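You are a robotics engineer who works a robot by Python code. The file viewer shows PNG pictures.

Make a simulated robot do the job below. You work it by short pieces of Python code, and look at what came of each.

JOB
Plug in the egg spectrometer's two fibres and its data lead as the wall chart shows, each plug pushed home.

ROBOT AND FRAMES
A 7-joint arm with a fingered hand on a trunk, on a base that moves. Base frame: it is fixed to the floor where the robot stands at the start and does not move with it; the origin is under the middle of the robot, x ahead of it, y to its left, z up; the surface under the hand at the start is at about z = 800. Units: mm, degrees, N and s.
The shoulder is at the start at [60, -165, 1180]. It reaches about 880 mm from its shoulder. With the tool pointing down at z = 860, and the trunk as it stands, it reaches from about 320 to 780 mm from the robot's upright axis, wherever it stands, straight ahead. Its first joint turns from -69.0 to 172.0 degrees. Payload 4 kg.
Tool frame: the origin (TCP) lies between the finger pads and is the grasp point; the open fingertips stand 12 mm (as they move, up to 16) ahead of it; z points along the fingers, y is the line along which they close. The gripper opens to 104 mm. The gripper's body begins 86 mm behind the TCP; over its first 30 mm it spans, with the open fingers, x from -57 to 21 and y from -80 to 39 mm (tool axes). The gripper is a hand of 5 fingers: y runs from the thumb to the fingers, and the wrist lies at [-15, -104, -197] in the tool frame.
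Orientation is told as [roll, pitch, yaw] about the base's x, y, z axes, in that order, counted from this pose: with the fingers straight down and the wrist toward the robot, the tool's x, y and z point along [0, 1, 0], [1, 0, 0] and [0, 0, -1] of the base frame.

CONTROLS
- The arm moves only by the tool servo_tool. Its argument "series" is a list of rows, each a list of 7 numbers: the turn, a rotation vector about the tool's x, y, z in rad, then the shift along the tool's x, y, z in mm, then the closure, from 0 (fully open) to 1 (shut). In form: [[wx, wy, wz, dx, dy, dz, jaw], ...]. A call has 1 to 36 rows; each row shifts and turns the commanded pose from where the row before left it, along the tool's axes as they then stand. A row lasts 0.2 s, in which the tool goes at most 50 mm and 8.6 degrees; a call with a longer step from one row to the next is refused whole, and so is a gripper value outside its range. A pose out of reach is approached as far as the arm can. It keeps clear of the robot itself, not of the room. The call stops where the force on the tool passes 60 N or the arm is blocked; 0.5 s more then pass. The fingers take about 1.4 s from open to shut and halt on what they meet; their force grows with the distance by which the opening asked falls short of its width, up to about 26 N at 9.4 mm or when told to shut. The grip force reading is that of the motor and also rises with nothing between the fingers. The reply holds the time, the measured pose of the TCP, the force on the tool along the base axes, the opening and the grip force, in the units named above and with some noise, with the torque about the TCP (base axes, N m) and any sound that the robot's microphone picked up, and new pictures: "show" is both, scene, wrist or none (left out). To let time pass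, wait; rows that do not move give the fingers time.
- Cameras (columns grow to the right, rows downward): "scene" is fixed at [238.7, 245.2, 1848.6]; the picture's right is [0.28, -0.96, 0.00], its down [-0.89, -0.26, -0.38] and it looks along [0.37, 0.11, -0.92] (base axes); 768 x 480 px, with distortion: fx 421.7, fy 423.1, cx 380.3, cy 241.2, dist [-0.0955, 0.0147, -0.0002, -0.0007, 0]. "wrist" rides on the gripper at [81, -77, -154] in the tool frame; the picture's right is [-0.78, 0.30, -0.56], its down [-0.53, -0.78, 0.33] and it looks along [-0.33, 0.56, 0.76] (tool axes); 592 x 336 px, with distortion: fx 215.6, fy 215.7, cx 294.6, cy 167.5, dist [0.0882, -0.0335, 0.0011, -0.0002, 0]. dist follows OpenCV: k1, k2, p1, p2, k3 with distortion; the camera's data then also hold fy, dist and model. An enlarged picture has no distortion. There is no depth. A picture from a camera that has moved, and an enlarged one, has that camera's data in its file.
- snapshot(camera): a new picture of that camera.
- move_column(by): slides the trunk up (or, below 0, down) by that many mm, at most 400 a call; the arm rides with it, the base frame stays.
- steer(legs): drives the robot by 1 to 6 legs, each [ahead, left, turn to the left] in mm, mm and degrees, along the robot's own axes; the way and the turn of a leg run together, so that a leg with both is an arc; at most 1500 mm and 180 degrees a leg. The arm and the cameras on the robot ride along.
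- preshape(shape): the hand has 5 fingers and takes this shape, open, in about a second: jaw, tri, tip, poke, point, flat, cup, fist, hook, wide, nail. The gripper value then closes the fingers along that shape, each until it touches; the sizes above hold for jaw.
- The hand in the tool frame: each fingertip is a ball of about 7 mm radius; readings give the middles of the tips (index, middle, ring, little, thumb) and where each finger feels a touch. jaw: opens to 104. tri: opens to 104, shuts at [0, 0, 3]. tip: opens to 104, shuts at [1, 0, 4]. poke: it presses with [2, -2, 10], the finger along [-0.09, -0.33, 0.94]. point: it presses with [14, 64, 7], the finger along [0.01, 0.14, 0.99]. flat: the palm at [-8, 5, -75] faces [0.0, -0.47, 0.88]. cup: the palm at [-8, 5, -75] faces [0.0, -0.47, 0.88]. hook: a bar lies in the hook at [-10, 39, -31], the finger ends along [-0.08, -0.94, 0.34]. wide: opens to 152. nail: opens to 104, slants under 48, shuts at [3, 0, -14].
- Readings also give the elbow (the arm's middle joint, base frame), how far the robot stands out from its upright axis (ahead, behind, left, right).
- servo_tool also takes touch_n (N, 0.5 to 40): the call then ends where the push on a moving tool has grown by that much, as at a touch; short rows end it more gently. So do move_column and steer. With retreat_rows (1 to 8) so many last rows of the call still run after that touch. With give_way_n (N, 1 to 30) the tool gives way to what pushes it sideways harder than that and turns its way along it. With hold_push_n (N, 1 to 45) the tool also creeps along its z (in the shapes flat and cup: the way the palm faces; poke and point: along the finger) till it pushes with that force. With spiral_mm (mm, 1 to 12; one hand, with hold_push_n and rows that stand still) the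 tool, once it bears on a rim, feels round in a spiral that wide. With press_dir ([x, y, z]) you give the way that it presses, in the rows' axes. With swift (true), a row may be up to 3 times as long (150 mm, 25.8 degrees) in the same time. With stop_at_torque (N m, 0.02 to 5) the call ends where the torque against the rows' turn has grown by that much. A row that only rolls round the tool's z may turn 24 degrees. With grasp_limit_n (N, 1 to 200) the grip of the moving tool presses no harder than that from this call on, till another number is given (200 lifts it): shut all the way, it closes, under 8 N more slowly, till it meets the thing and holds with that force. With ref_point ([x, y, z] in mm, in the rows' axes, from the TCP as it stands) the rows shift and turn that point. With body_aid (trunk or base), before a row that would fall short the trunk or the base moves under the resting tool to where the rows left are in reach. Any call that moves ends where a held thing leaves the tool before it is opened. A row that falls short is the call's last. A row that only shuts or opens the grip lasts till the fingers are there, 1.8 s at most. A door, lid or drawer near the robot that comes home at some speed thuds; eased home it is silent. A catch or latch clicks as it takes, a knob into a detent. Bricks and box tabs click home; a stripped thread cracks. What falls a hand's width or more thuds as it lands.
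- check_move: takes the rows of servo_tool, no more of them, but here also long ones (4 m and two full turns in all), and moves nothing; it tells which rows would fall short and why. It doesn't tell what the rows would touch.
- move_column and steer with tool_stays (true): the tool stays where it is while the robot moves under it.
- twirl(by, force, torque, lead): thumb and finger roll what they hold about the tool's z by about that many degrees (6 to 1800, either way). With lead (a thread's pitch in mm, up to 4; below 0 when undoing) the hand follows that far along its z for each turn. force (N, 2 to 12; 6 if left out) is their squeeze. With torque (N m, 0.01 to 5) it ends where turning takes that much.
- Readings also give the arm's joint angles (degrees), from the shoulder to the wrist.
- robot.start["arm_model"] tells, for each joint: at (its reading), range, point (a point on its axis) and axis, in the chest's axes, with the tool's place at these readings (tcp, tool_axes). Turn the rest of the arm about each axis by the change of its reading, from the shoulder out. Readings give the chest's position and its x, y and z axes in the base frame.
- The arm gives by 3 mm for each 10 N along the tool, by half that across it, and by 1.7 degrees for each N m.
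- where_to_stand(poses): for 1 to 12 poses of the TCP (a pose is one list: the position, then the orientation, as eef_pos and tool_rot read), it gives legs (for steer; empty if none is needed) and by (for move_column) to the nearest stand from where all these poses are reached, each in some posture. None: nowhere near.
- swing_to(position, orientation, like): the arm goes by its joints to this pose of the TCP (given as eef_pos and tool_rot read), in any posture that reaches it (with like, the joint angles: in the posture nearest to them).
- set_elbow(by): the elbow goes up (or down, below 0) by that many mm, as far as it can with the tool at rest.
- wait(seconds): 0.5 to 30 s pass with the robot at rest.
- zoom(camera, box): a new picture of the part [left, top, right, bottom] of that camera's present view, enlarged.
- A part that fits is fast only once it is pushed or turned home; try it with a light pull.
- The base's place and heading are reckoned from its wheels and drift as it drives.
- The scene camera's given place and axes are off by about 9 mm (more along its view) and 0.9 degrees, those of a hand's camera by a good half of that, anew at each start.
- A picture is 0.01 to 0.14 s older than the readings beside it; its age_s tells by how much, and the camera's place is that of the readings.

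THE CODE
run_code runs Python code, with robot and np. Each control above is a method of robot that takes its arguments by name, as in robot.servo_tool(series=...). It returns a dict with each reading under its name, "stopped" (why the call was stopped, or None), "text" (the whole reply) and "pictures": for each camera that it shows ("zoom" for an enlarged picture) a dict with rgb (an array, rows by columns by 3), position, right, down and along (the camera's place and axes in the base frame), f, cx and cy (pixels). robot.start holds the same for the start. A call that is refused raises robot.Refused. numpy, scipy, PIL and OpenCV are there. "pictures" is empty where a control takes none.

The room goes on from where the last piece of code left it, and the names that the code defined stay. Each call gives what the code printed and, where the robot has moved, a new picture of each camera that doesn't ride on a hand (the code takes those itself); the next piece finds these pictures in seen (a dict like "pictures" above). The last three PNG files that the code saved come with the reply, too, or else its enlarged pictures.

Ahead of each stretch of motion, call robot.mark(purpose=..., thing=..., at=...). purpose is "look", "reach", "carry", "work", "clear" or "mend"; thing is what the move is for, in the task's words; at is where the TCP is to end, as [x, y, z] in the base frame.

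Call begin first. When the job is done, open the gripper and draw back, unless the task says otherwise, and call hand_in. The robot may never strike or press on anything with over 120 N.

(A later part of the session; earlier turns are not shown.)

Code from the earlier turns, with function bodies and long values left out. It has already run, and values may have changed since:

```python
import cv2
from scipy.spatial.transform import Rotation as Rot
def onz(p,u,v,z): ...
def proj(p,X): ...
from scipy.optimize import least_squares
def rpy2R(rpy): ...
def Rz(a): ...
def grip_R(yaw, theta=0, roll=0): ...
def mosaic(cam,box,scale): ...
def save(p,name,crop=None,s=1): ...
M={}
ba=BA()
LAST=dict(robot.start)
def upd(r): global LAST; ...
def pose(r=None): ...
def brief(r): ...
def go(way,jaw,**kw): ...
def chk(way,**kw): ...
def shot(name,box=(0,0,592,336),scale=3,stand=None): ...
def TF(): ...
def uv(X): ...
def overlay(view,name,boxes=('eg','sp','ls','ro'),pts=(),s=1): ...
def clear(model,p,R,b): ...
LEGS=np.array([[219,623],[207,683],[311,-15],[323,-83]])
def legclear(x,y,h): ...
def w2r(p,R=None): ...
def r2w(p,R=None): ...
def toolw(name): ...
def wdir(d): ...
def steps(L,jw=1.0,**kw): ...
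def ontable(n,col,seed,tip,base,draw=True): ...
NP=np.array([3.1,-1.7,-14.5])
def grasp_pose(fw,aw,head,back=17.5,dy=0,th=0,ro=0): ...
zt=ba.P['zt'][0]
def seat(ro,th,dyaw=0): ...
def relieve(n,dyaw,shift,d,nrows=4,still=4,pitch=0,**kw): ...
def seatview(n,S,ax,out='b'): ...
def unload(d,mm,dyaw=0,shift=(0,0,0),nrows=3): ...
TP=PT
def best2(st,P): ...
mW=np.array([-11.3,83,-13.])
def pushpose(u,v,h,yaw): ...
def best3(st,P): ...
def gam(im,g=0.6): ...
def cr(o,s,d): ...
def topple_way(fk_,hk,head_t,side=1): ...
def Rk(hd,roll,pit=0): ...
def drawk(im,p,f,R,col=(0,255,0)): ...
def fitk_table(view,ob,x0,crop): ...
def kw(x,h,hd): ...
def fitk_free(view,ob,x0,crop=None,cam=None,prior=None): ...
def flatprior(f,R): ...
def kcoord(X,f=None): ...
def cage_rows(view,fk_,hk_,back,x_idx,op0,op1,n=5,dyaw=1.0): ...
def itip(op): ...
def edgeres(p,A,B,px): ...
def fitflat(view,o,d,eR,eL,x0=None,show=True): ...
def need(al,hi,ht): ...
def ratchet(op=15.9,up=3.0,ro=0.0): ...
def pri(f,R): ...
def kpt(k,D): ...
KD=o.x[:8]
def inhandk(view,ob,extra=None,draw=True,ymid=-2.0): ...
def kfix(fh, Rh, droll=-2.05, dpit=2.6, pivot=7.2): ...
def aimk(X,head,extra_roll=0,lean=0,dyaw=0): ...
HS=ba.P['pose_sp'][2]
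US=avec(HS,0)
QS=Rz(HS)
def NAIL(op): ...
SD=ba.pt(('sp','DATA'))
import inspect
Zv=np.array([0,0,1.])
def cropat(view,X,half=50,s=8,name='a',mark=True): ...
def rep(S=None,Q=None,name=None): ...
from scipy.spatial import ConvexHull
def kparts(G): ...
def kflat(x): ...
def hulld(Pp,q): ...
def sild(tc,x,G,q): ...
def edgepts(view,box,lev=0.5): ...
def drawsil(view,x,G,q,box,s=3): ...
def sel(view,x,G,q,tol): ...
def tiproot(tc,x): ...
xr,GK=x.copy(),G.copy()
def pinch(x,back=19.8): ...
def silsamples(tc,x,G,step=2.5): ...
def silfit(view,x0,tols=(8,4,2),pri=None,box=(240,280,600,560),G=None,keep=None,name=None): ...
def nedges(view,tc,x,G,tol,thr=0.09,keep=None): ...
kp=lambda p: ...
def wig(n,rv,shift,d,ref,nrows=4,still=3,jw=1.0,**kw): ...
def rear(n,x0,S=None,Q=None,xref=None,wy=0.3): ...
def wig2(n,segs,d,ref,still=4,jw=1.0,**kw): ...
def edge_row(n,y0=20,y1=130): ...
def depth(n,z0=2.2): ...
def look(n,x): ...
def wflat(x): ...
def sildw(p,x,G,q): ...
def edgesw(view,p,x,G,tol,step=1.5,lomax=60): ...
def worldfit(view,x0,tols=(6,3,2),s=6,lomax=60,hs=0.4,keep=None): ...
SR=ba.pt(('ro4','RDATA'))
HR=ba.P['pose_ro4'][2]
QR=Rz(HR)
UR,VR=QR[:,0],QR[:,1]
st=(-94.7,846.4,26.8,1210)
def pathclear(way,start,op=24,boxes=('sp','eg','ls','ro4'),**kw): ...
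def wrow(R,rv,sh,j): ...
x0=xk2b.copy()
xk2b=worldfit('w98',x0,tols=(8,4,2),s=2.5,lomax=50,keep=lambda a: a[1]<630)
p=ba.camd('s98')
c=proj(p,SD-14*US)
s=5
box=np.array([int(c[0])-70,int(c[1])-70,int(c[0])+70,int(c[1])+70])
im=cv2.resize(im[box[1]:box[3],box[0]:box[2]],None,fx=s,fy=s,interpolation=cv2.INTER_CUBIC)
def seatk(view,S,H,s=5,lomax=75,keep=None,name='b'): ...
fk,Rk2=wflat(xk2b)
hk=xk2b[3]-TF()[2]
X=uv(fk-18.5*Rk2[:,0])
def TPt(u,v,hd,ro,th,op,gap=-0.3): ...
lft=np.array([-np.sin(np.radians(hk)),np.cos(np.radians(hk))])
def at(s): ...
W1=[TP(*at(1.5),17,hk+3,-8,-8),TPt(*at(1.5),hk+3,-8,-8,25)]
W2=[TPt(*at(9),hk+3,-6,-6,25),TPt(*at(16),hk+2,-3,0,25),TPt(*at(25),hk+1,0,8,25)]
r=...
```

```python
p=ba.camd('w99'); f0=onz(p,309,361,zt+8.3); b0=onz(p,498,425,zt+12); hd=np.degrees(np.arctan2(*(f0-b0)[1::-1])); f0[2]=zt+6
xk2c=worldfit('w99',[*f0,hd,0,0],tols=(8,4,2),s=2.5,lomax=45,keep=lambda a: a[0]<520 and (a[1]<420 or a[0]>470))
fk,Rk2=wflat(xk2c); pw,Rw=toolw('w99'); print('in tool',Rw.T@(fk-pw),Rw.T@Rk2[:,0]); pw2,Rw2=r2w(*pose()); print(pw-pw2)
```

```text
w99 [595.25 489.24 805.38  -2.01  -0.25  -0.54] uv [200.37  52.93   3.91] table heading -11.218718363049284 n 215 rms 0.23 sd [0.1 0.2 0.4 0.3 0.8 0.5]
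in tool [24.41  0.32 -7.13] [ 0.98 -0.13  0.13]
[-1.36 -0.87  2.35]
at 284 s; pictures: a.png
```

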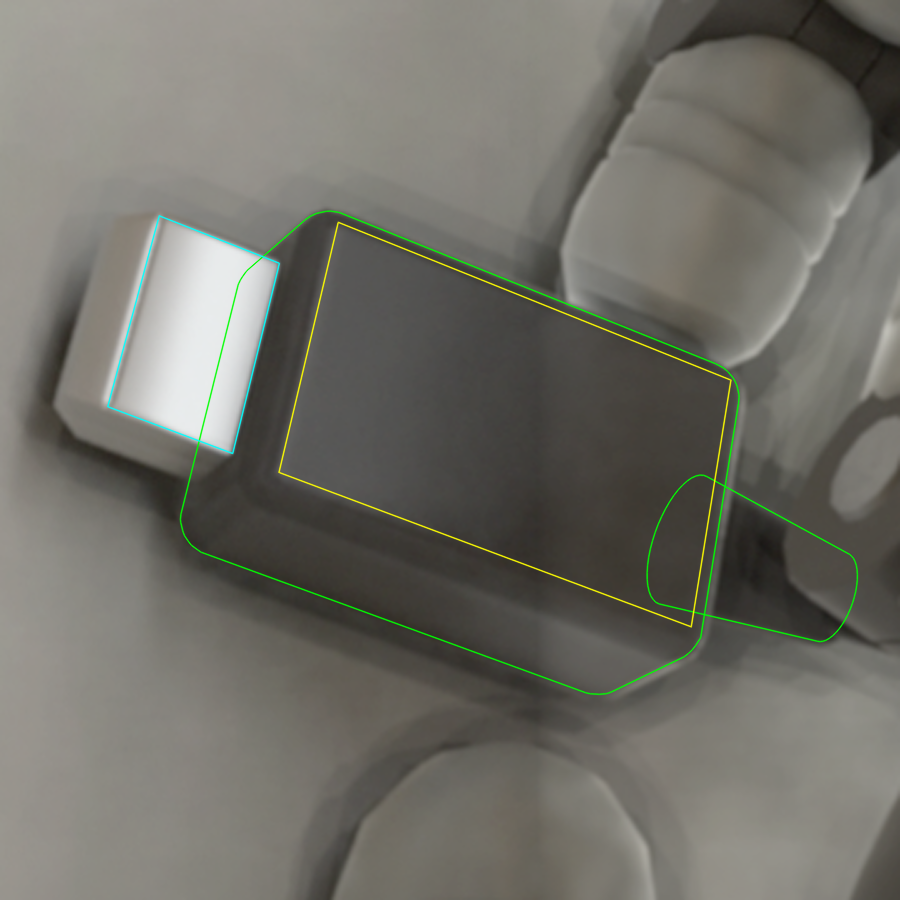

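```python
robot.mark(purpose='reach',thing='other plug of the black data lead',at=[float(v) for v in pose()[0]+[2.5,-3,-1]])
p,R=pose(); jw=1-24/104; a=wdir(Rk2[:,0]); a[2]=0; rt=np.cross(a,Zv)
rows=[[*map(float,R.T@(np.radians(7/3)*Zv)),*map(float,R.T@((2.3*a+3.3*rt)/3)),jw]]*3
r=upd(robot.servo_tool(series=rows+[[0,0,0,0,0,0,jw]]*1,ref_point=[3,-1.7,-13.])); brief(r)
r=upd(robot.servo_tool(series=[[0,0,0,0,0,0,jw]]*3,hold_push_n=2.5,press_dir=[float(v) for v in R.T@(-Zv)])); brief(r)
r=upd(robot.servo_tool(series=[[0,0,0,0,0,0,1.0]]*2,hold_push_n=2.5,press_dir=[float(v) for v in R.T@(-Zv)],grasp_limit_n=5)); brief(r); print(r['fingertips'])
shot('w100',(230,130,400,280),6); save(gam(M['w100']['rgb']),'b',crop=(200,240,600,640),s=2.5)
```

```text
stop: None | pos [576.7, 497.0, 795.3] rot [7.6, 0.3, -92.5] F [0.4, -0.9, -0.8] T [-0.02, -0.04, -0.02] open 24.8 grip 0.0 q [44.7, 69.9, -66.2, 70.9, 46.6, -82.4, 131.1] chest [-90.8, 841.8, 1208.3]
   > joints allow a turn about the tool's z of: [60.0, -90.0]
stop: None | pos [576.3, 496.4, 792.4] rot [7.6, 0.2, -92.5] F [0.3, -1.2, 2.4] T [0.0, 0.03, -0.04] open 24.4 grip 0.1 q [44.6, 69.7, -66.2, 70.5, 46.4, -82.2, 131.1] chest [-91.0, 842.0, 1208.4]
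   > mean force: [0.1, -0.1, 1.03]
   > touch: [[1.5, 18.8, -7.4], -, -, -, [-1.9, -21.9, -6.7]]
   > joints allow a turn about the tool's z of: [60.0, -90.0]
stop: None | pos [577.0, 495.7, 792.3] rot [7.6, 0.3, -92.4] F [0.0, 0.4, 1.4] T [-0.01, 0.0, -0.02] open 16.7 grip 4.9 q [44.6, 69.6, -66.2, 70.4, 46.5, -82.1, 131.1] chest [-90.9, 842.0, 1208.3]
   > mean force: [-0.35, -0.17, 2.56]
   > touch: [[1.8, 9.4, -10.8], -, -, -, [2.4, -10.4, -15.5]]
   > joints allow a turn about the tool's z of: [60.0, -90.0]
[[2.9, 14.0, -15.0], [-8.6, -3.4, -48.7], [-25.2, -6.6, -57.3], [-36.5, -8.2, -64.5], [3.0, -15.5, -16.1]]
at 287 s; pictures: scene, w100.png, b.png
```

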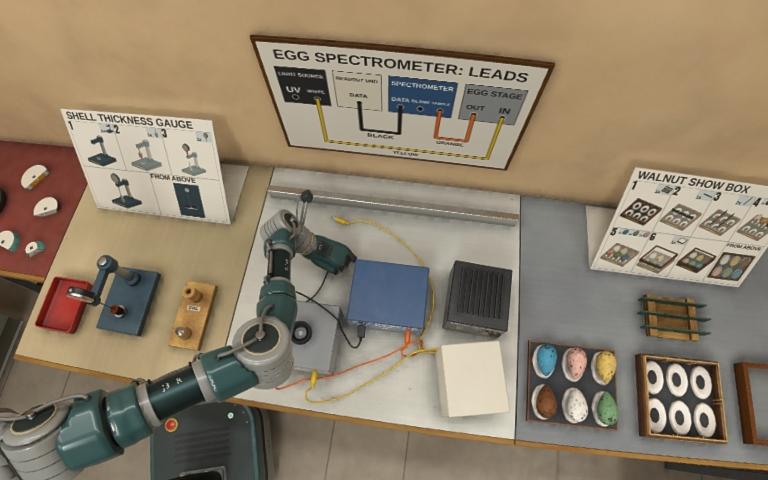

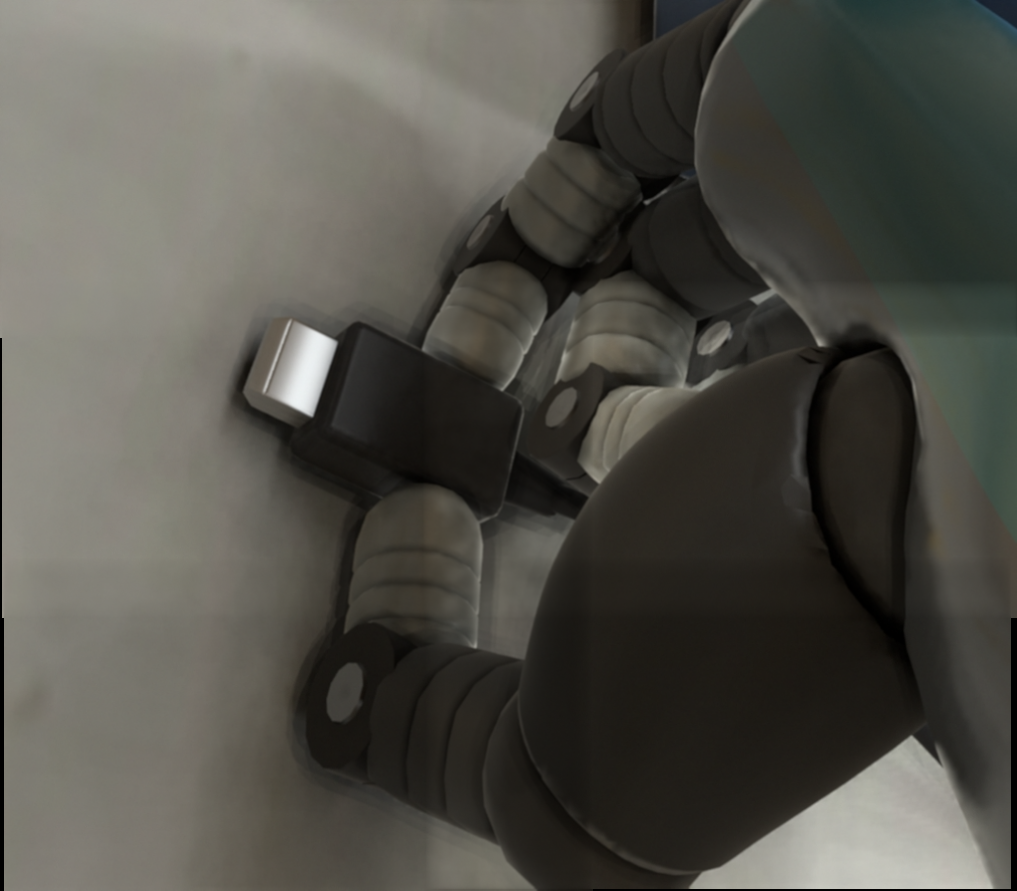

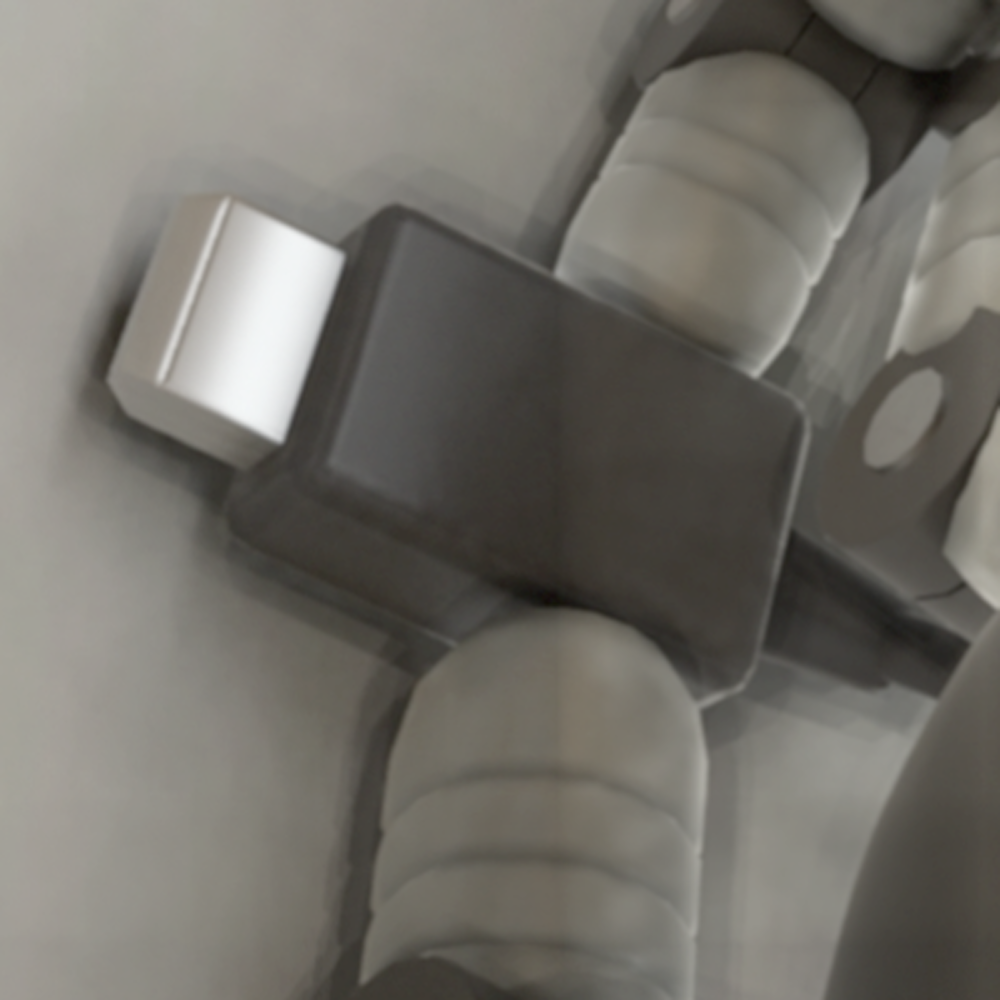

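```python
robot.mark(purpose='carry',thing='other plug of the black data lead',at=[float(v) for v in pose()[0]+[0,0,30]])
r=steps([0*Zv,3*Zv,5*Zv],grasp_limit_n=9)
if not r['stopped']: r=steps([7*Zv,8*Zv,8*Zv,0*Zv],grasp_limit_n=12)
print(r['fingertips'])
shot('w101',(230,130,400,280),6)
xh2,im=silfit('w101',[22.5,-2.5,-9,2,0,8]); save(im,'a',s=1.5)
M['s101']=mosaic('scene',[250,200,520,430],3); ba.view('s101',M['s101']); save(gam(M['s101']['rgb'],0.8),'b')
```

```text
stop: None | pos [576.9, 497.0, 798.4] rot [7.6, 0.3, -92.4] F [0.0, 0.6, -0.6] T [-0.02, 0.02, 0.0] open 12.6 grip 9.0 q [44.9, 70.3, -65.9, 71.3, 46.6, -82.9, 130.8] chest [-90.7, 842.0, 1208.3]
   > touch: [[0.7, 8.1, -9.8], -, -, -, [0.9, -10.4, -10.2]]
   > joints allow a turn about the tool's z of: [60.0, -90.0]
stop: None | pos [577.2, 497.5, 821.5] rot [7.6, 0.3, -92.4] F [0.1, 0.2, 0.1] T [-0.02, -0.04, -0.01] open 12.3 grip 11.9 q [46.1, 72.1, -64.8, 73.9, 47.1, -85.5, 129.9] chest [-90.6, 841.9, 1208.3]
   > touch: [[0.1, 7.9, -10.6], -, -, -, [0.8, -9.5, -11.4]]
   > joints allow a turn about the tool's z of: [70.0, -90.0]
[[3.2, 13.3, -12.7], [-8.5, -1.5, -59.0], [-26.1, -4.5, -65.9], [-37.0, -4.4, -70.4], [2.5, -14.6, -15.2]]
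w101 [23.01 -2.53 -9.45  2.35  2.34  7.42] n 184 rms 0.14 | world h 32.35 nose-down,roll [-0.19  2.32]
at 289 s; pictures: scene, w101.png, a.png, b.png
```

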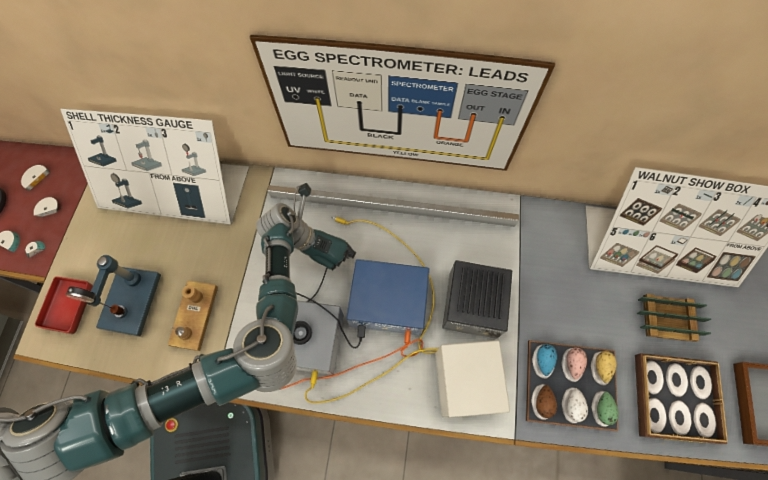

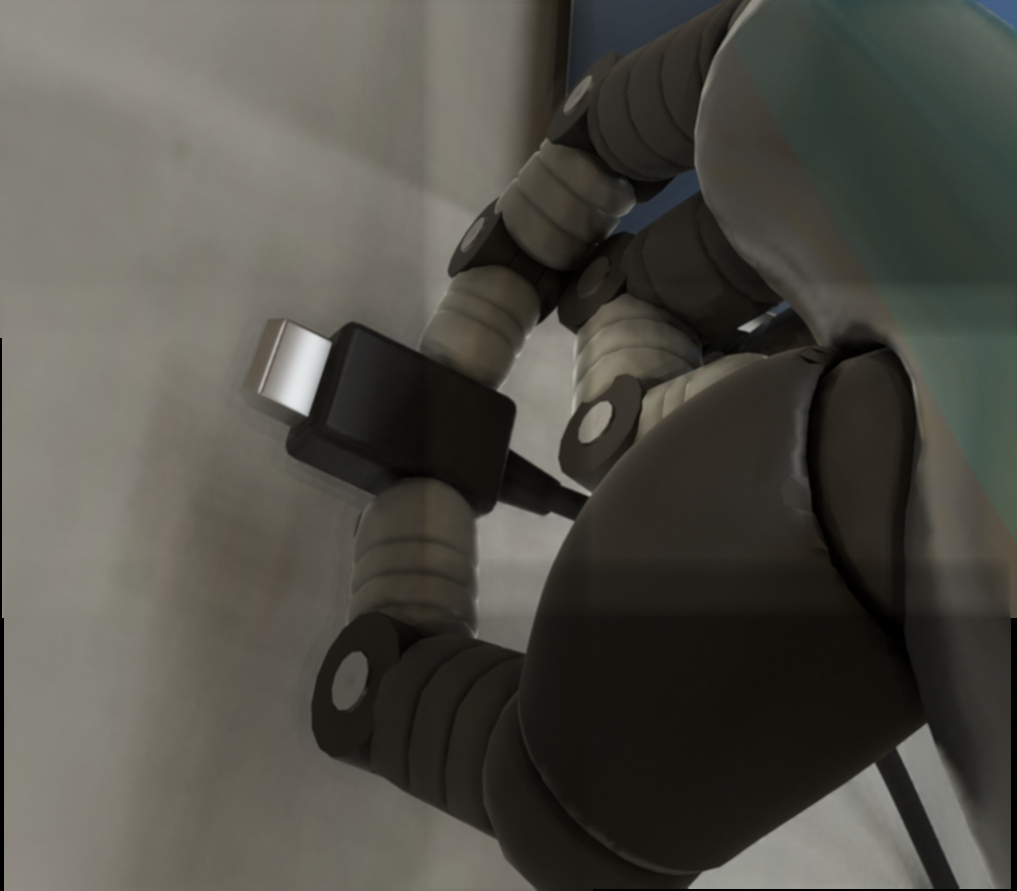

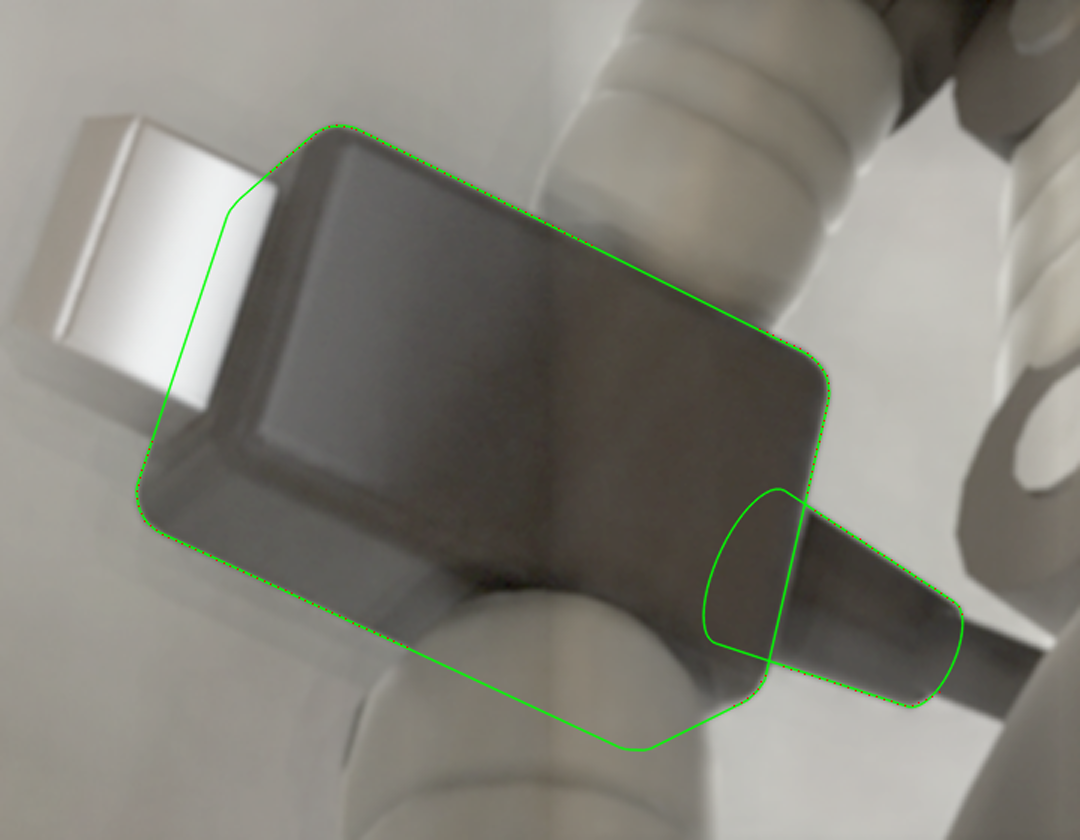

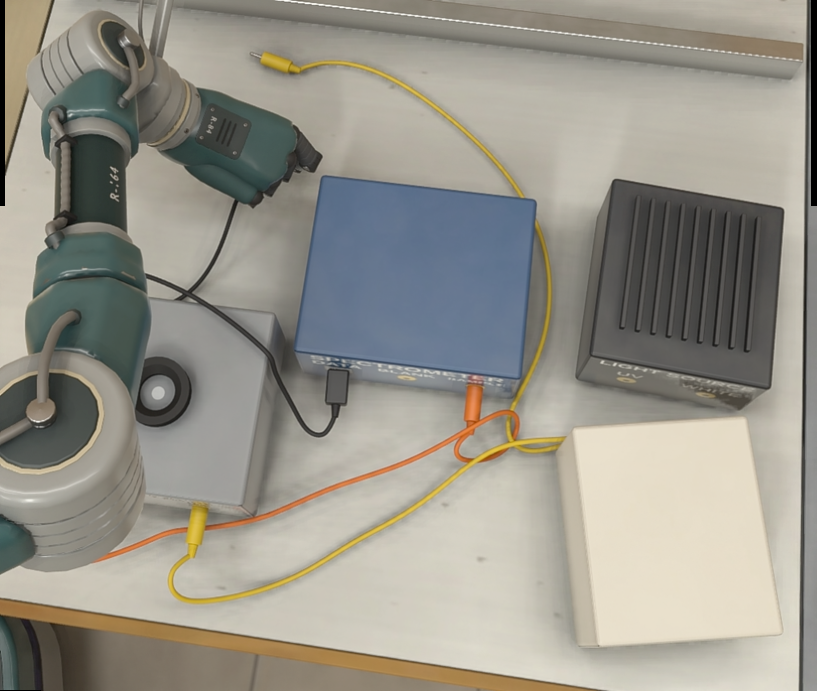

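```python
def aimf(x,Xt,head,roll=0,pit=0):
    f,R=kflat(x); Rw=Rk(head,roll,pit)@R.T; return (np.array(Xt,float)-Rw@(f+R[:,0]*KD[3]),Rw)
tipk=kflat(xh2)[0]+kflat(xh2)[1][:,0]*KD[3]
print(uv(ba.pt(('ro4','bFL'))),uv(ba.pt(('ro4','bFR'))))
Hov=aimf(xh2,SR-42*UR+12*Zv,HR,0,-17)
print(uv(Hov[0]),Rot.from_matrix(Hov[1]@rpy2R([0,0,0]).T).as_euler('xyz',degrees=True),QR.T@(Hov[0]+Hov[1]@np.array([81,-77,-154])-SR))
w1=[TP(178,70,150,-10,0,8),TP(60,25,180,-4,0,8),TP(-90,-70,175,3,0,12)]
w2=[TP(-215,-160,150,8,0,18),TP(-250,-260,90,10,0,23),Hov]
print(pathclear(w1+w2,r2w(*pose()),12))
for a in w1+w2+[aimf(xh2,SR+8.9*UR,HR)]: m,q=best2(st,w2r(*a)); print(round(m,1),q)
chk([w2r(*a) for a in w1+w2+[aimf(xh2,SR+8.9*UR,HR)]])
```

```text
[-182.71 -245.29    0.  ] [-158.58 -371.      0.  ]
[-236.68 -323.16   26.96] [ 24.49  -1.26 -72.75] [-53.85  78.13 163.29]
{'sp': ((18.3, 1), array([183.,  60.,  23.])), 'eg': ((83.5, 3), array([183.,  60.,  23.])), 'ls': ((182.0, 0), array([-76., -64., 159.])), 'ro4': ((39.5, 0), array([-229., -208.,  107.]))}
25.8 [ 103.64   78.71 -120.45   84.41   59.67  -89.21  129.83]
36.4 [ 23.9  110.17 -50.34 107.59  63.64 -75.08 130.69]
13.9 [ 45.78 133.05 -90.46 115.38  51.82 -43.95 123.67]
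8.3 [  46.99  138.74 -115.56  100.78   11.99   -8.02  153.32]
12.3 [  69.54  128.78 -134.75   67.38 -150.2   -12.67  -49.42]
17.4 [ 110.76  129.04 -129.57   36.25  132.53  -26.65   -6.57]
20.9 [ 111.15  125.43 -126.11   47.52   74.97  -30.8    39.2 ]
23 rows: every row is in reach
fingertips at the last pose, as now bent (base frame): [[274.0, 54.0, 840.0], [253.0, 65.0, 883.0], [235.0, 61.0, 888.0], [223.0, 59.0, 890.0], [265.0, 81.0, 840.0]]
at 289 s; pictures: scene
```

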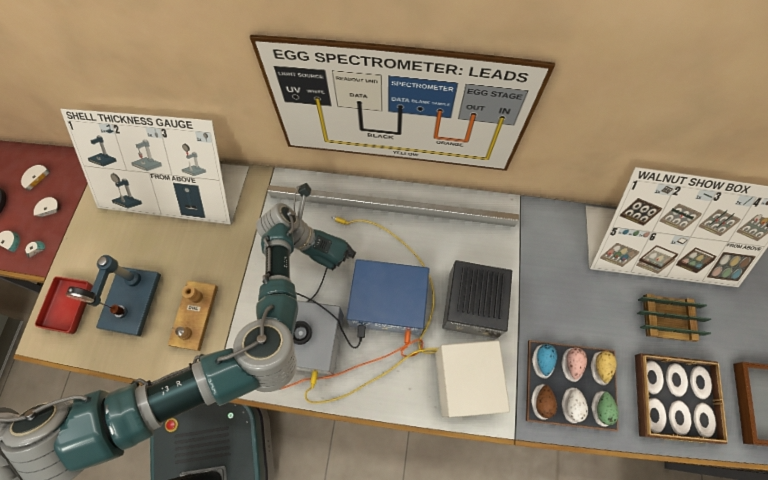

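```python
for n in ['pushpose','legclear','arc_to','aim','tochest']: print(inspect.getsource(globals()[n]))
SW=ba.pt(('ls','WHITE')); HL=ba.P['pose_ls'][2]
Rw_=grip_R(HL,2,10); Pw=(SW-17.5*Rz(HL)[:,0]-Rw_@NP,Rw_)
p=ba.camd('s96'); ty,by=onz(p,525/1.3,20/1.3,zt+6.5),onz(p,556/1.3,32/1.3,zt+6.5); fy,ay,hy=ontable('s96','y',(455,35),(525/1.3,21/1.3),(556/1.3,32/1.3),draw=True)
Py=grasp_pose(fy,ay,hy)
PS={'hov':Hov,'rd':aimf(xh2,SR+8.9*UR,HR),'mid':w2[0],'mid2':w2[1],'p0':pushpose(-87,-375,35,-70),'p1':pushpose(-128,-192,35,-81),'y':Py,'W':Pw}
for s_ in [(-94.7,846.4,26.8),(-100,720,18),(-100,650,12),(-90,600,10),(-105,570,7),(-90,520,8)]:
    print(s_,{k:[int(best2((*s_,z),w2r(*v))[0]) for z in (1130,1210,1280)] for k,v in PS.items()})
```

```text
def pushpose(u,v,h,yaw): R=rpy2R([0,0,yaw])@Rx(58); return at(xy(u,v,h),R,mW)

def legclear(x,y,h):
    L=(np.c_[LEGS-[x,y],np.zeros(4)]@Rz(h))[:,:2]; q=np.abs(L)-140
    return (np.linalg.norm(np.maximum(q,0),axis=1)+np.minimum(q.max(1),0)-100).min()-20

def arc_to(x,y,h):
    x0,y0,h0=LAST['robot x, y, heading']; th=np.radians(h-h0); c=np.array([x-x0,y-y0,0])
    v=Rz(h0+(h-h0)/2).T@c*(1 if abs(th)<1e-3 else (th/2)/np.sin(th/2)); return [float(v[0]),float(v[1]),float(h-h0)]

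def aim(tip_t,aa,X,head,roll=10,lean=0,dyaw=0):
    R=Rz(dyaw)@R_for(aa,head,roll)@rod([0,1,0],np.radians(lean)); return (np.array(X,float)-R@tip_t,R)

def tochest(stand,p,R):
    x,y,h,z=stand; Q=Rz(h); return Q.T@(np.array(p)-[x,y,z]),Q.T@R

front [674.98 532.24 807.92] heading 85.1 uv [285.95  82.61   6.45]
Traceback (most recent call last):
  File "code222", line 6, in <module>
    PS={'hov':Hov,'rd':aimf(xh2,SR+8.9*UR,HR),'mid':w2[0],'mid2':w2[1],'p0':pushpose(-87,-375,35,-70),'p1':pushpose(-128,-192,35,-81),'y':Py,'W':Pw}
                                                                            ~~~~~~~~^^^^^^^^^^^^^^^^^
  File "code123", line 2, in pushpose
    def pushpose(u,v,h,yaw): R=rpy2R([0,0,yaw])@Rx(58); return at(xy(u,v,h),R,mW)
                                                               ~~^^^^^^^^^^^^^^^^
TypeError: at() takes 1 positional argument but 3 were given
at 289 s; pictures: ot.png
```

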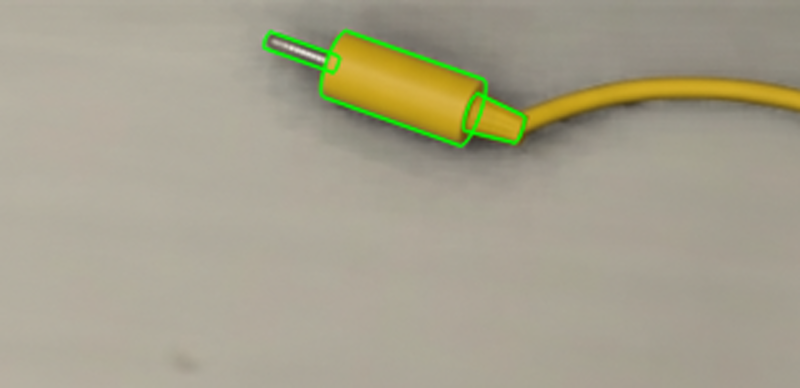

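```python
def at(X,R,pt): return (np.array(X,float)-R@np.array(pt,float),R)
print(mW)
PS={'hov':Hov,'rd':aimf(xh2,SR+8.9*UR,HR),'mid':w2[0],'mid2':w2[1],'p0':pushpose(-87,-375,35,-70),'p1':pushpose(-128,-192,35,-81),'y':Py,'W':Pw}
for s_ in [(-94.7,846.4,26.8),(-100,720,18),(-100,650,12),(-90,600,10),(-105,570,7),(-90,520,8)]:
    print(s_,int(legclear(*s_)),{k:[int(best2((*s_,z),w2r(*v))[0]) for z in (1130,1210,1280)] for k,v in PS.items()})
print(LAST['robot x, y, heading'],LAST['trunk travel'] if 'trunk travel' in LAST else [k for k in LAST], LEGS)
print([ (j['range']) for j in robot.start['arm_model']['joints']] if 'joints' in robot.start['arm_model'] else robot.start['arm_model'])
```

```text
[-11.3  83.  -13. ]
(-94.7, 846.4, 26.8) 32 {'hov': [17, 17, -9], 'rd': [25, 20, 19], 'mid': [3, 8, 13], 'mid2': [18, 12, 11], 'p0': [-9, -9, -9], 'p1': [19, 10, -9], 'y': [56, 45, 28], 'W': [-9, -9, -9]}
(-100, 720, 18) 20 {'hov': [17, 17, 8], 'rd': [26, 36, 18], 'mid': [-9, 11, 18], 'mid2': [8, 15, 14], 'p0': [-9, -9, -9], 'p1': [35, 40, 31], 'y': [60, 50, 35], 'W': [50, 42, 26]}
(-100, 650, 12) 46 {'hov': [20, 21, 0], 'rd': [29, 39, 26], 'mid': [0, 3, 9], 'mid2': [10, 19, 15], 'p0': [-9, -9, -9], 'p1': [39, 45, 40], 'y': [56, 46, 28], 'W': [43, 53, 50]}
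(-90, 600, 10) 46 {'hov': [19, 20, -9], 'rd': [24, 31, 26], 'mid': [-9, -9, 2], 'mid2': [9, 15, 13], 'p0': [18, 27, 24], 'p1': [41, 44, 47], 'y': [55, 46, 29], 'W': [39, 48, 55]}
(-105, 570, 7) 63 {'hov': [19, 22, -9], 'rd': [22, 29, 29], 'mid': [-9, -9, 1], 'mid2': [5, 11, 13], 'p0': [21, 29, 32], 'p1': [40, 43, 49], 'y': [43, 31, -9], 'W': [38, 46, 52]}
(-90, 520, 8) 56 {'hov': [9, 17, -9], 'rd': [13, 20, -9], 'mid': [-9, -9, -9], 'mid2': [-9, 3, 5], 'p0': [22, 32, 40], 'p1': [30, 34, 39], 'y': [41, 36, -9], 'W': [33, 42, 48]}
[-94.8, 846.4, 26.8] ['stopped', 'text', 'time', 'eef_pos', 'tool_rot', 'ft_force', 'wrist_torque', 'opening', 'finger_force', 'shape', 'fingertips', 'touch', 'joint angles', 'elbow', "joints allow a turn about the tool's z of", 'trunk travel left (down, up)', 'robot x, y, heading', 'stands out', 'chest position', 'chest axes', 'pictures'] [[219 623]
 [207 683]
 [311 -15]
 [323 -83]]
{'at': [135.09, -15.28, -63.55, 98.14, 101.99, -112.56, 117.66], 'range': [[-66.0, 170.0], [-23.0, 147.0], [-147.0, 147.0], [2.0, 144.0], [-164.0, 164.0], [-115.0, 115.0], [-172.0, 172.0]], 'point': [[58.3, -95.2, 0.0], [58.3, -165.2, 0.0], [127.7, -138.3, 69.7], [279.9, -58.3, 235.5], [233.3, 33.1, 254.4], [108.5, 211.0, 264.9], [141.6, 211.0, 221.1]], 'axis': [[0.0, -1.0, -0.0001], [0.7092, 0.0001, -0.705], [0.6801, 0.2634, 0.6841], [-0.5522, -0.4297, 0.7144], [-0.5737, 0.8176, 0.0484], [0.7064, 0.464, 0.5344], [0.6029, 0.001, -0.7978]], 'slides': [False, False, False, False, False, False, False], 'tcp': [213.2, 226.2, 67.9], 'tool_axes': [[-0.0004, 1.0, 0.001], [1.0, 0.0004, 0.0014], [0.0014, 0.001, -1.0]]}
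at 289 s; pictures: none, as the robot has not moved
```

```python
def drivesim(Pt,legs,n=8):
    b=np.array(LAST['robot x, y, heading'],float); p,R=w2r(*Pt); pl=Rz(b[2]).T@(p-[b[0],b[1],0]); Rl=Rz(b[2]).T@R; out=[]
    for L in legs:
        for i in range(n*4):
            d=Rz(b[2]+L[2]/(n*8))@np.array([L[0],L[1],0])/(n*4); b=b+[d[0],d[1],L[2]/(n*4)]
            if i%4==3: out.append((b.copy(),r2w(Rz(b[2])@pl+[b[0],b[1],0],Rz(b[2])@Rl)))
    return out
def leg_between(a,b):
    th=np.radians(b[2]-a[2]); c=np.array([b[0]-a[0],b[1]-a[1],0]); v=Rz(a[2]+(b[2]-a[2])/2).T@c*(1 if abs(th)<1e-3 else (th/2)/np.sin(th/2)); return [float(v[0]),float(v[1]),float(b[2]-a[2])]
b0=LAST['robot x, y, heading']; b1=(-116,725,17); b2=(-100,600,9)
legs=[leg_between(b0,b1),leg_between(b1,b2)]; print(legs)
Pc=TP(-10,35,160,14,0,12); print(best2(st,w2r(*Pc)))
for b,Pq in drivesim(Pc,legs,4): print(b.round(0),int(legclear(*b)),uv(Pq[0]+Pq[1]@NP).round(0),round(np.degrees(np.arctan2(Pq[1][1,0],Pq[1][0,0]))-TF()[2]),[clear(NAIL(12),*Pq,k)[0] for k in('eg','sp','ro4')])
w1=[TP(178,70,150,-6,0,8),TP(90,55,175,5,0,10),Pc]
chk([w2r(*a) for a in w1])
```

```text
[[-65.03008660809178, -104.85975516642381, -9.8], [-12.539143985677349, -125.4973933066418, -8.0]]
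(np.float64(20.63259182800219), array([ 20.27, 125.96, -68.64, 123.37,  44.5 , -45.36, 141.91]))
[-98. 816.  24.] 15 [-39. -12. 160.] 12 [68.4, 73.6, 170.4]
[-103.  785.   22.] 10 [-70. -57. 160.] 9 [84.3, 92.0, 131.9]
[-109.  755.   19.] 17 [-103. -102.  160.] 7 [110.3, 117.6, 100.1]
[-116.  725.   17.] 36 [-138. -144.  160.] 4 [145.2, 147.9, 69.9]
[-110.  694.   15.] 40 [-157. -187.  160.] 2 [184.6, 165.8, 43.5]
[-106.  663.   13.] 47 [-177. -229.  160.] 0 [226.1, 187.8, 31.0]
[-102.  631.   11.] 53 [-199. -270.  160.] -2 [268.7, 214.4, 35.3]
[-100.  600.    9.] 56 [-222. -310.  160.] -4 [312.0, 246.1, 53.8]
10 rows: every row is in reach
fingertips at the last pose, as now bent (base frame): [[396.0, 427.0, 960.0], [371.0, 433.0, 1003.0], [354.0, 427.0, 1006.0], [342.0, 423.0, 1007.0], [384.0, 453.0, 962.0]]
at 289 s; pictures: scene
```

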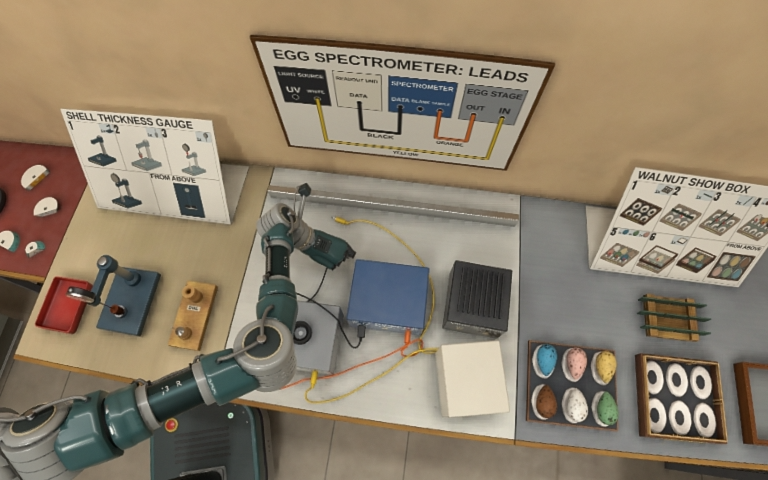

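```python
b1=(-138,745,18); legs=[leg_between(b0,b1),leg_between(b1,b2)]; print(legs)
for b,Pq in drivesim(Pc,legs,5): print(b.round(0),int(legclear(*b)),uv(Pq[0]+Pq[1]@NP).round(0))
robot.mark(purpose='carry',thing='other plug of the black data lead',at=[float(v) for v in w2r(*Hov)[0]])
r=go([w2r(*a) for a in w1],1.0,vmax=22,wmax=4)
M['s102']=mosaic('scene',[250,200,520,430],3); ba.view('s102',M['s102']); save(gam(M['s102']['rgb'],0.8),'b')
shot('w102',(0,0,592,336),2)
```

```text
[[-78.65821509097536, -77.36274488616569, -8.8], [3.1036690638768136, -150.01874656400193, -9.0]]
[-102.  826.   25.] 24 [-36.   3. 160.]
[-110.  805.   23.] 21 [-62. -28. 160.]
[-119.  785.   22.] 26 [-90. -58. 160.]
[-128.  765.   20.] 36 [-118.  -87.  160.]
[-138.  745.   18.] 50 [-147. -115.  160.]
[-129.  717.   16.] 52 [-160. -155.  160.]
[-120.  688.   14.] 52 [-174. -195.  160.]
[-112.  659.   13.] 55 [-188. -234.  160.]
[-106.  629.   11.] 57 [-205. -272.  160.]
[-100.  600.    9.] 56 [-222. -310.  160.]
stop: None | pos [390.3, 438.8, 947.7] rot [12.0, -0.1, -66.4] F [-0.9, -0.1, -0.9] T [-0.02, 0.02, 0.01] open 12.4 grip 12.2 q [47.6, 122.9, -82.1, 124.5, 45.5, -57.2, 127.4] chest [-93.1, 842.4, 1209.5]
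   > touch: [[0.6, 8.0, -10.2], -, -, -, [1.1, -10.3, -12.6]]
   > joints allow a turn about the tool's z of: [80.0, -360.0]
   rows 16 err [-1.28 -1.09  1.06] [-0.09 -0.04  0.14]
at 294 s; pictures: scene, b.png, w102.png
```

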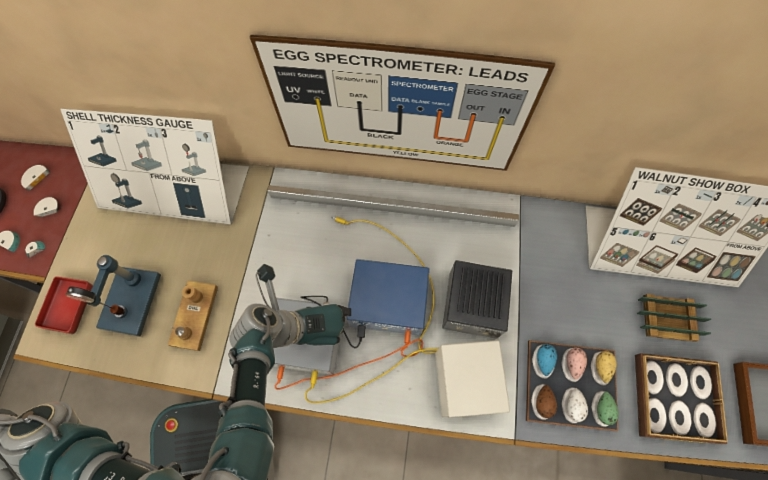

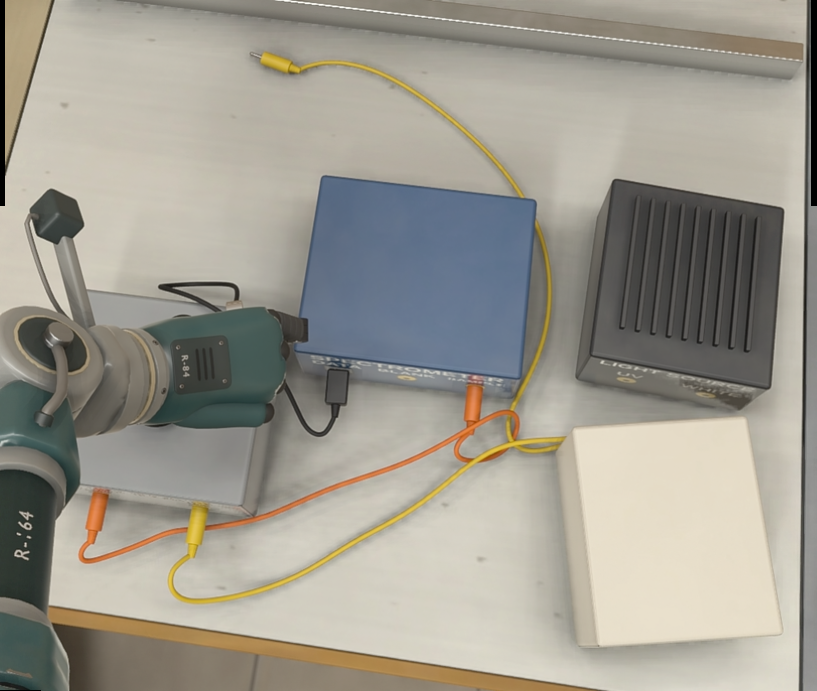

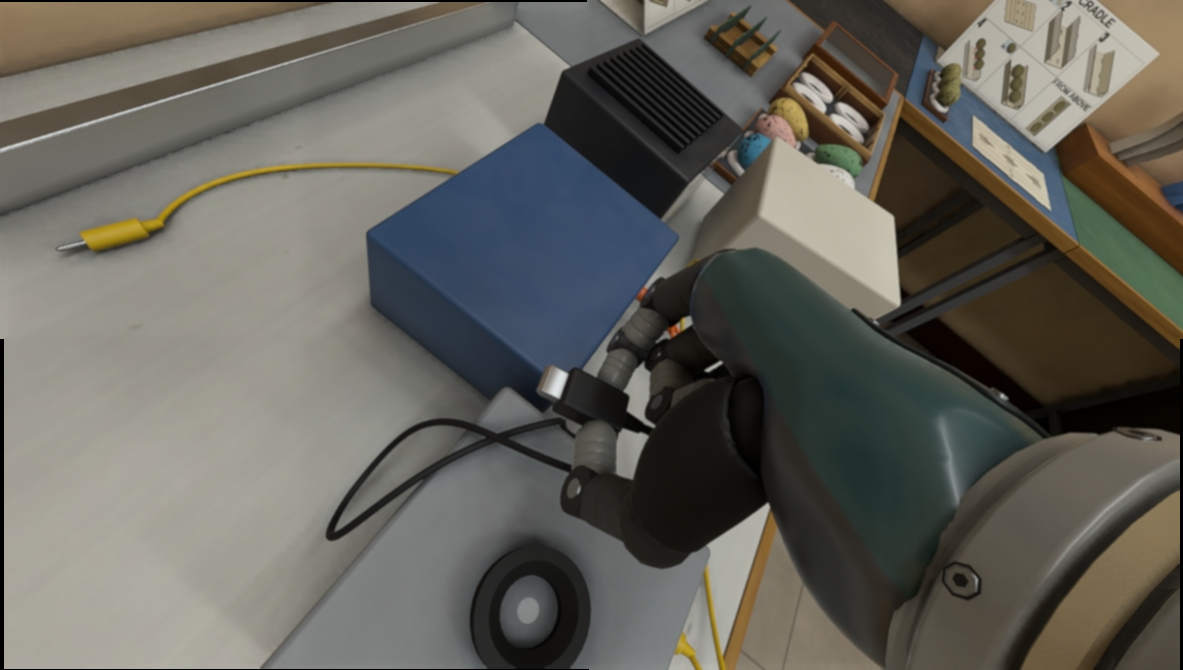

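```python
b0=LAST['robot x, y, heading']; b1=(-150,750,18); legs=[leg_between(b0,b1),leg_between(b1,b2)]
print([int(legclear(*b)) for b,Pq in drivesim(Pc,legs,6)])
r=upd(robot.steer(legs=[legs[0]])); brief(r); print(r['robot x, y, heading'])
M['s103']=mosaic('scene',[250,200,520,430],3); ba.view('s103',M['s103']); save(gam(M['s103']['rgb'],0.8),'b')
shot('w103',(0,0,592,336),2)
```

```text
[27, 26, 29, 37, 48, 62, 60, 59, 59, 59, 58, 56]
stop: None | pos [265.6, 272.9, 947.1] rot [12.2, -0.2, -75.2] F [0.6, 0.2, -0.9] T [-0.01, 0.0, 0.01] open 12.4 grip 11.6 q [47.7, 122.9, -82.3, 124.5, 45.1, -57.0, 127.7] chest [-149.7, 744.9, 1209.6]
   > touch: [[1.3, 7.9, -9.3], -, -, -, [0.1, -9.5, -11.6]]
[-150.9, 751.3, 18.2]
at 296 s; pictures: scene, b.png, w103.png
```

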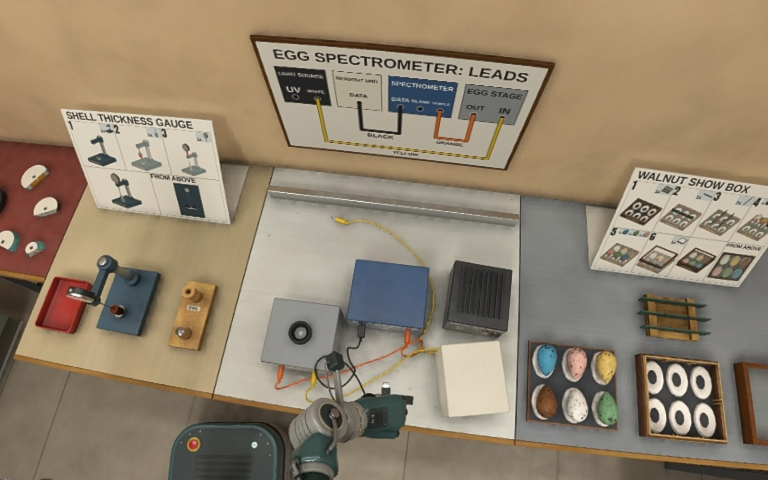

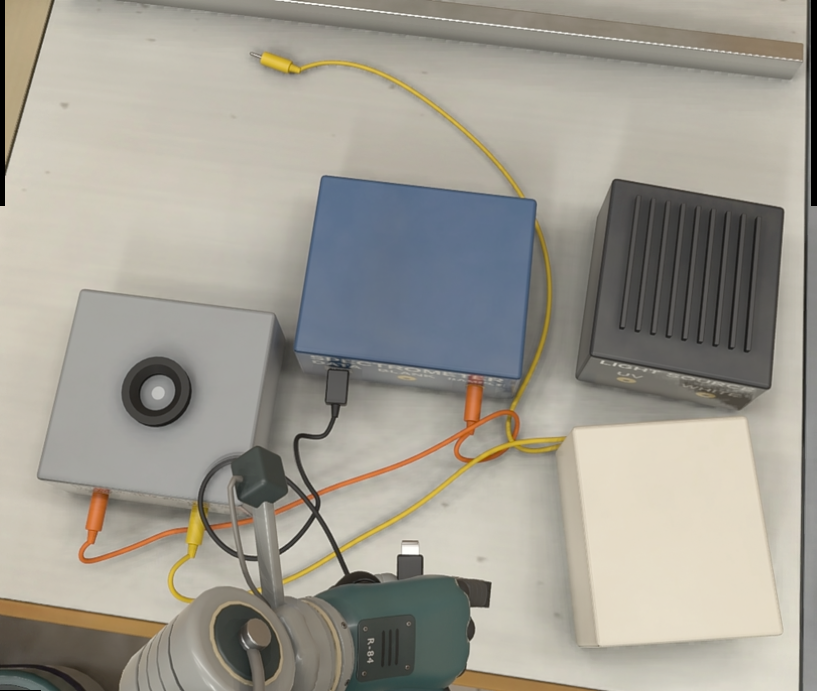

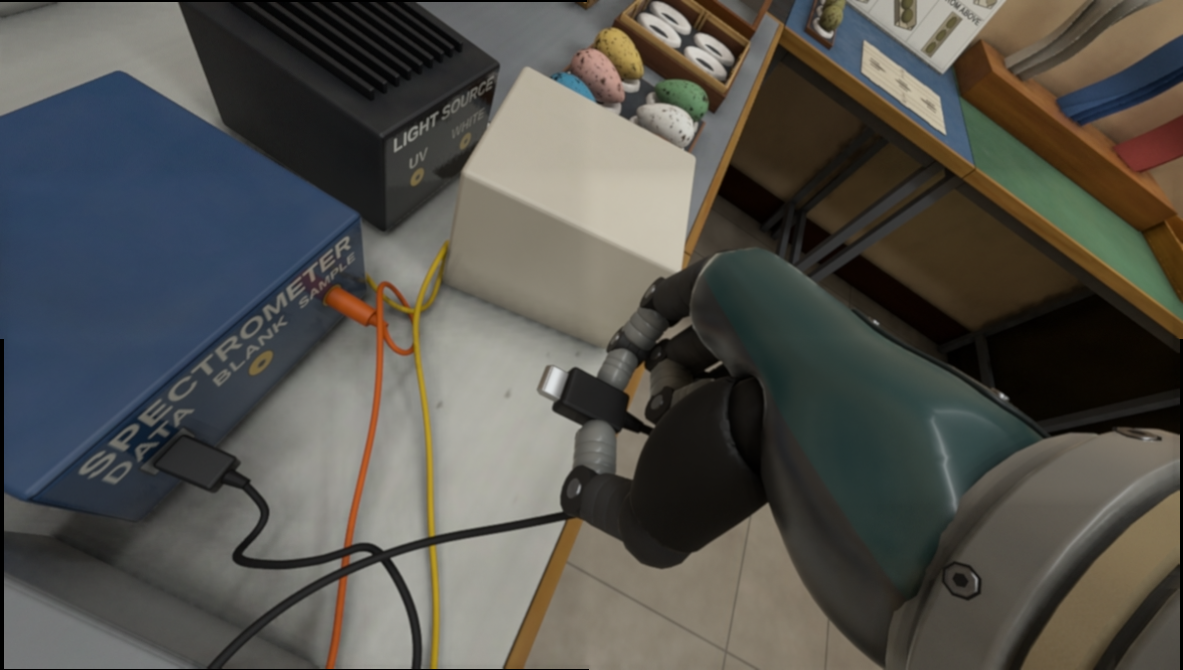

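```python
L=leg_between(LAST['robot x, y, heading'],b2); print(L)
r=upd(robot.steer(legs=[L])); brief(r); print(r['robot x, y, heading'])
M['s104']=mosaic('scene',[250,250,520,480],3); ba.view('s104',M['s104']); save(gam(M['s104']['rgb'],0.8),'b')
shot('w104',(100,0,400,300),3)
STAND=5; ba.par('st5',ba.P['st4'].copy(),[20,20,3]); ba.view('w104',M['w104'],stand=5); overlay('w104','a',boxes=('sp','ls','ro4'),pts=[SR])
```

```text
[13.910752501740326, -159.19740107145446, -9.2]
stop: None | pos [235.7, 63.8, 945.8] rot [12.2, 0.0, -84.3] F [-0.4, 0.5, -0.7] T [-0.02, -0.05, -0.02] open 12.4 grip 11.9 q [47.7, 122.9, -82.3, 124.4, 45.1, -57.0, 127.7] chest [-101.5, 596.6, 1210.2]
   > touch: [[0.7, 8.7, -10.1], -, -, -, [1.1, -10.0, -12.4]]
[-101.1, 603.0, 8.9]
at 298 s; pictures: scene, b.png, w104.png, a.png
```

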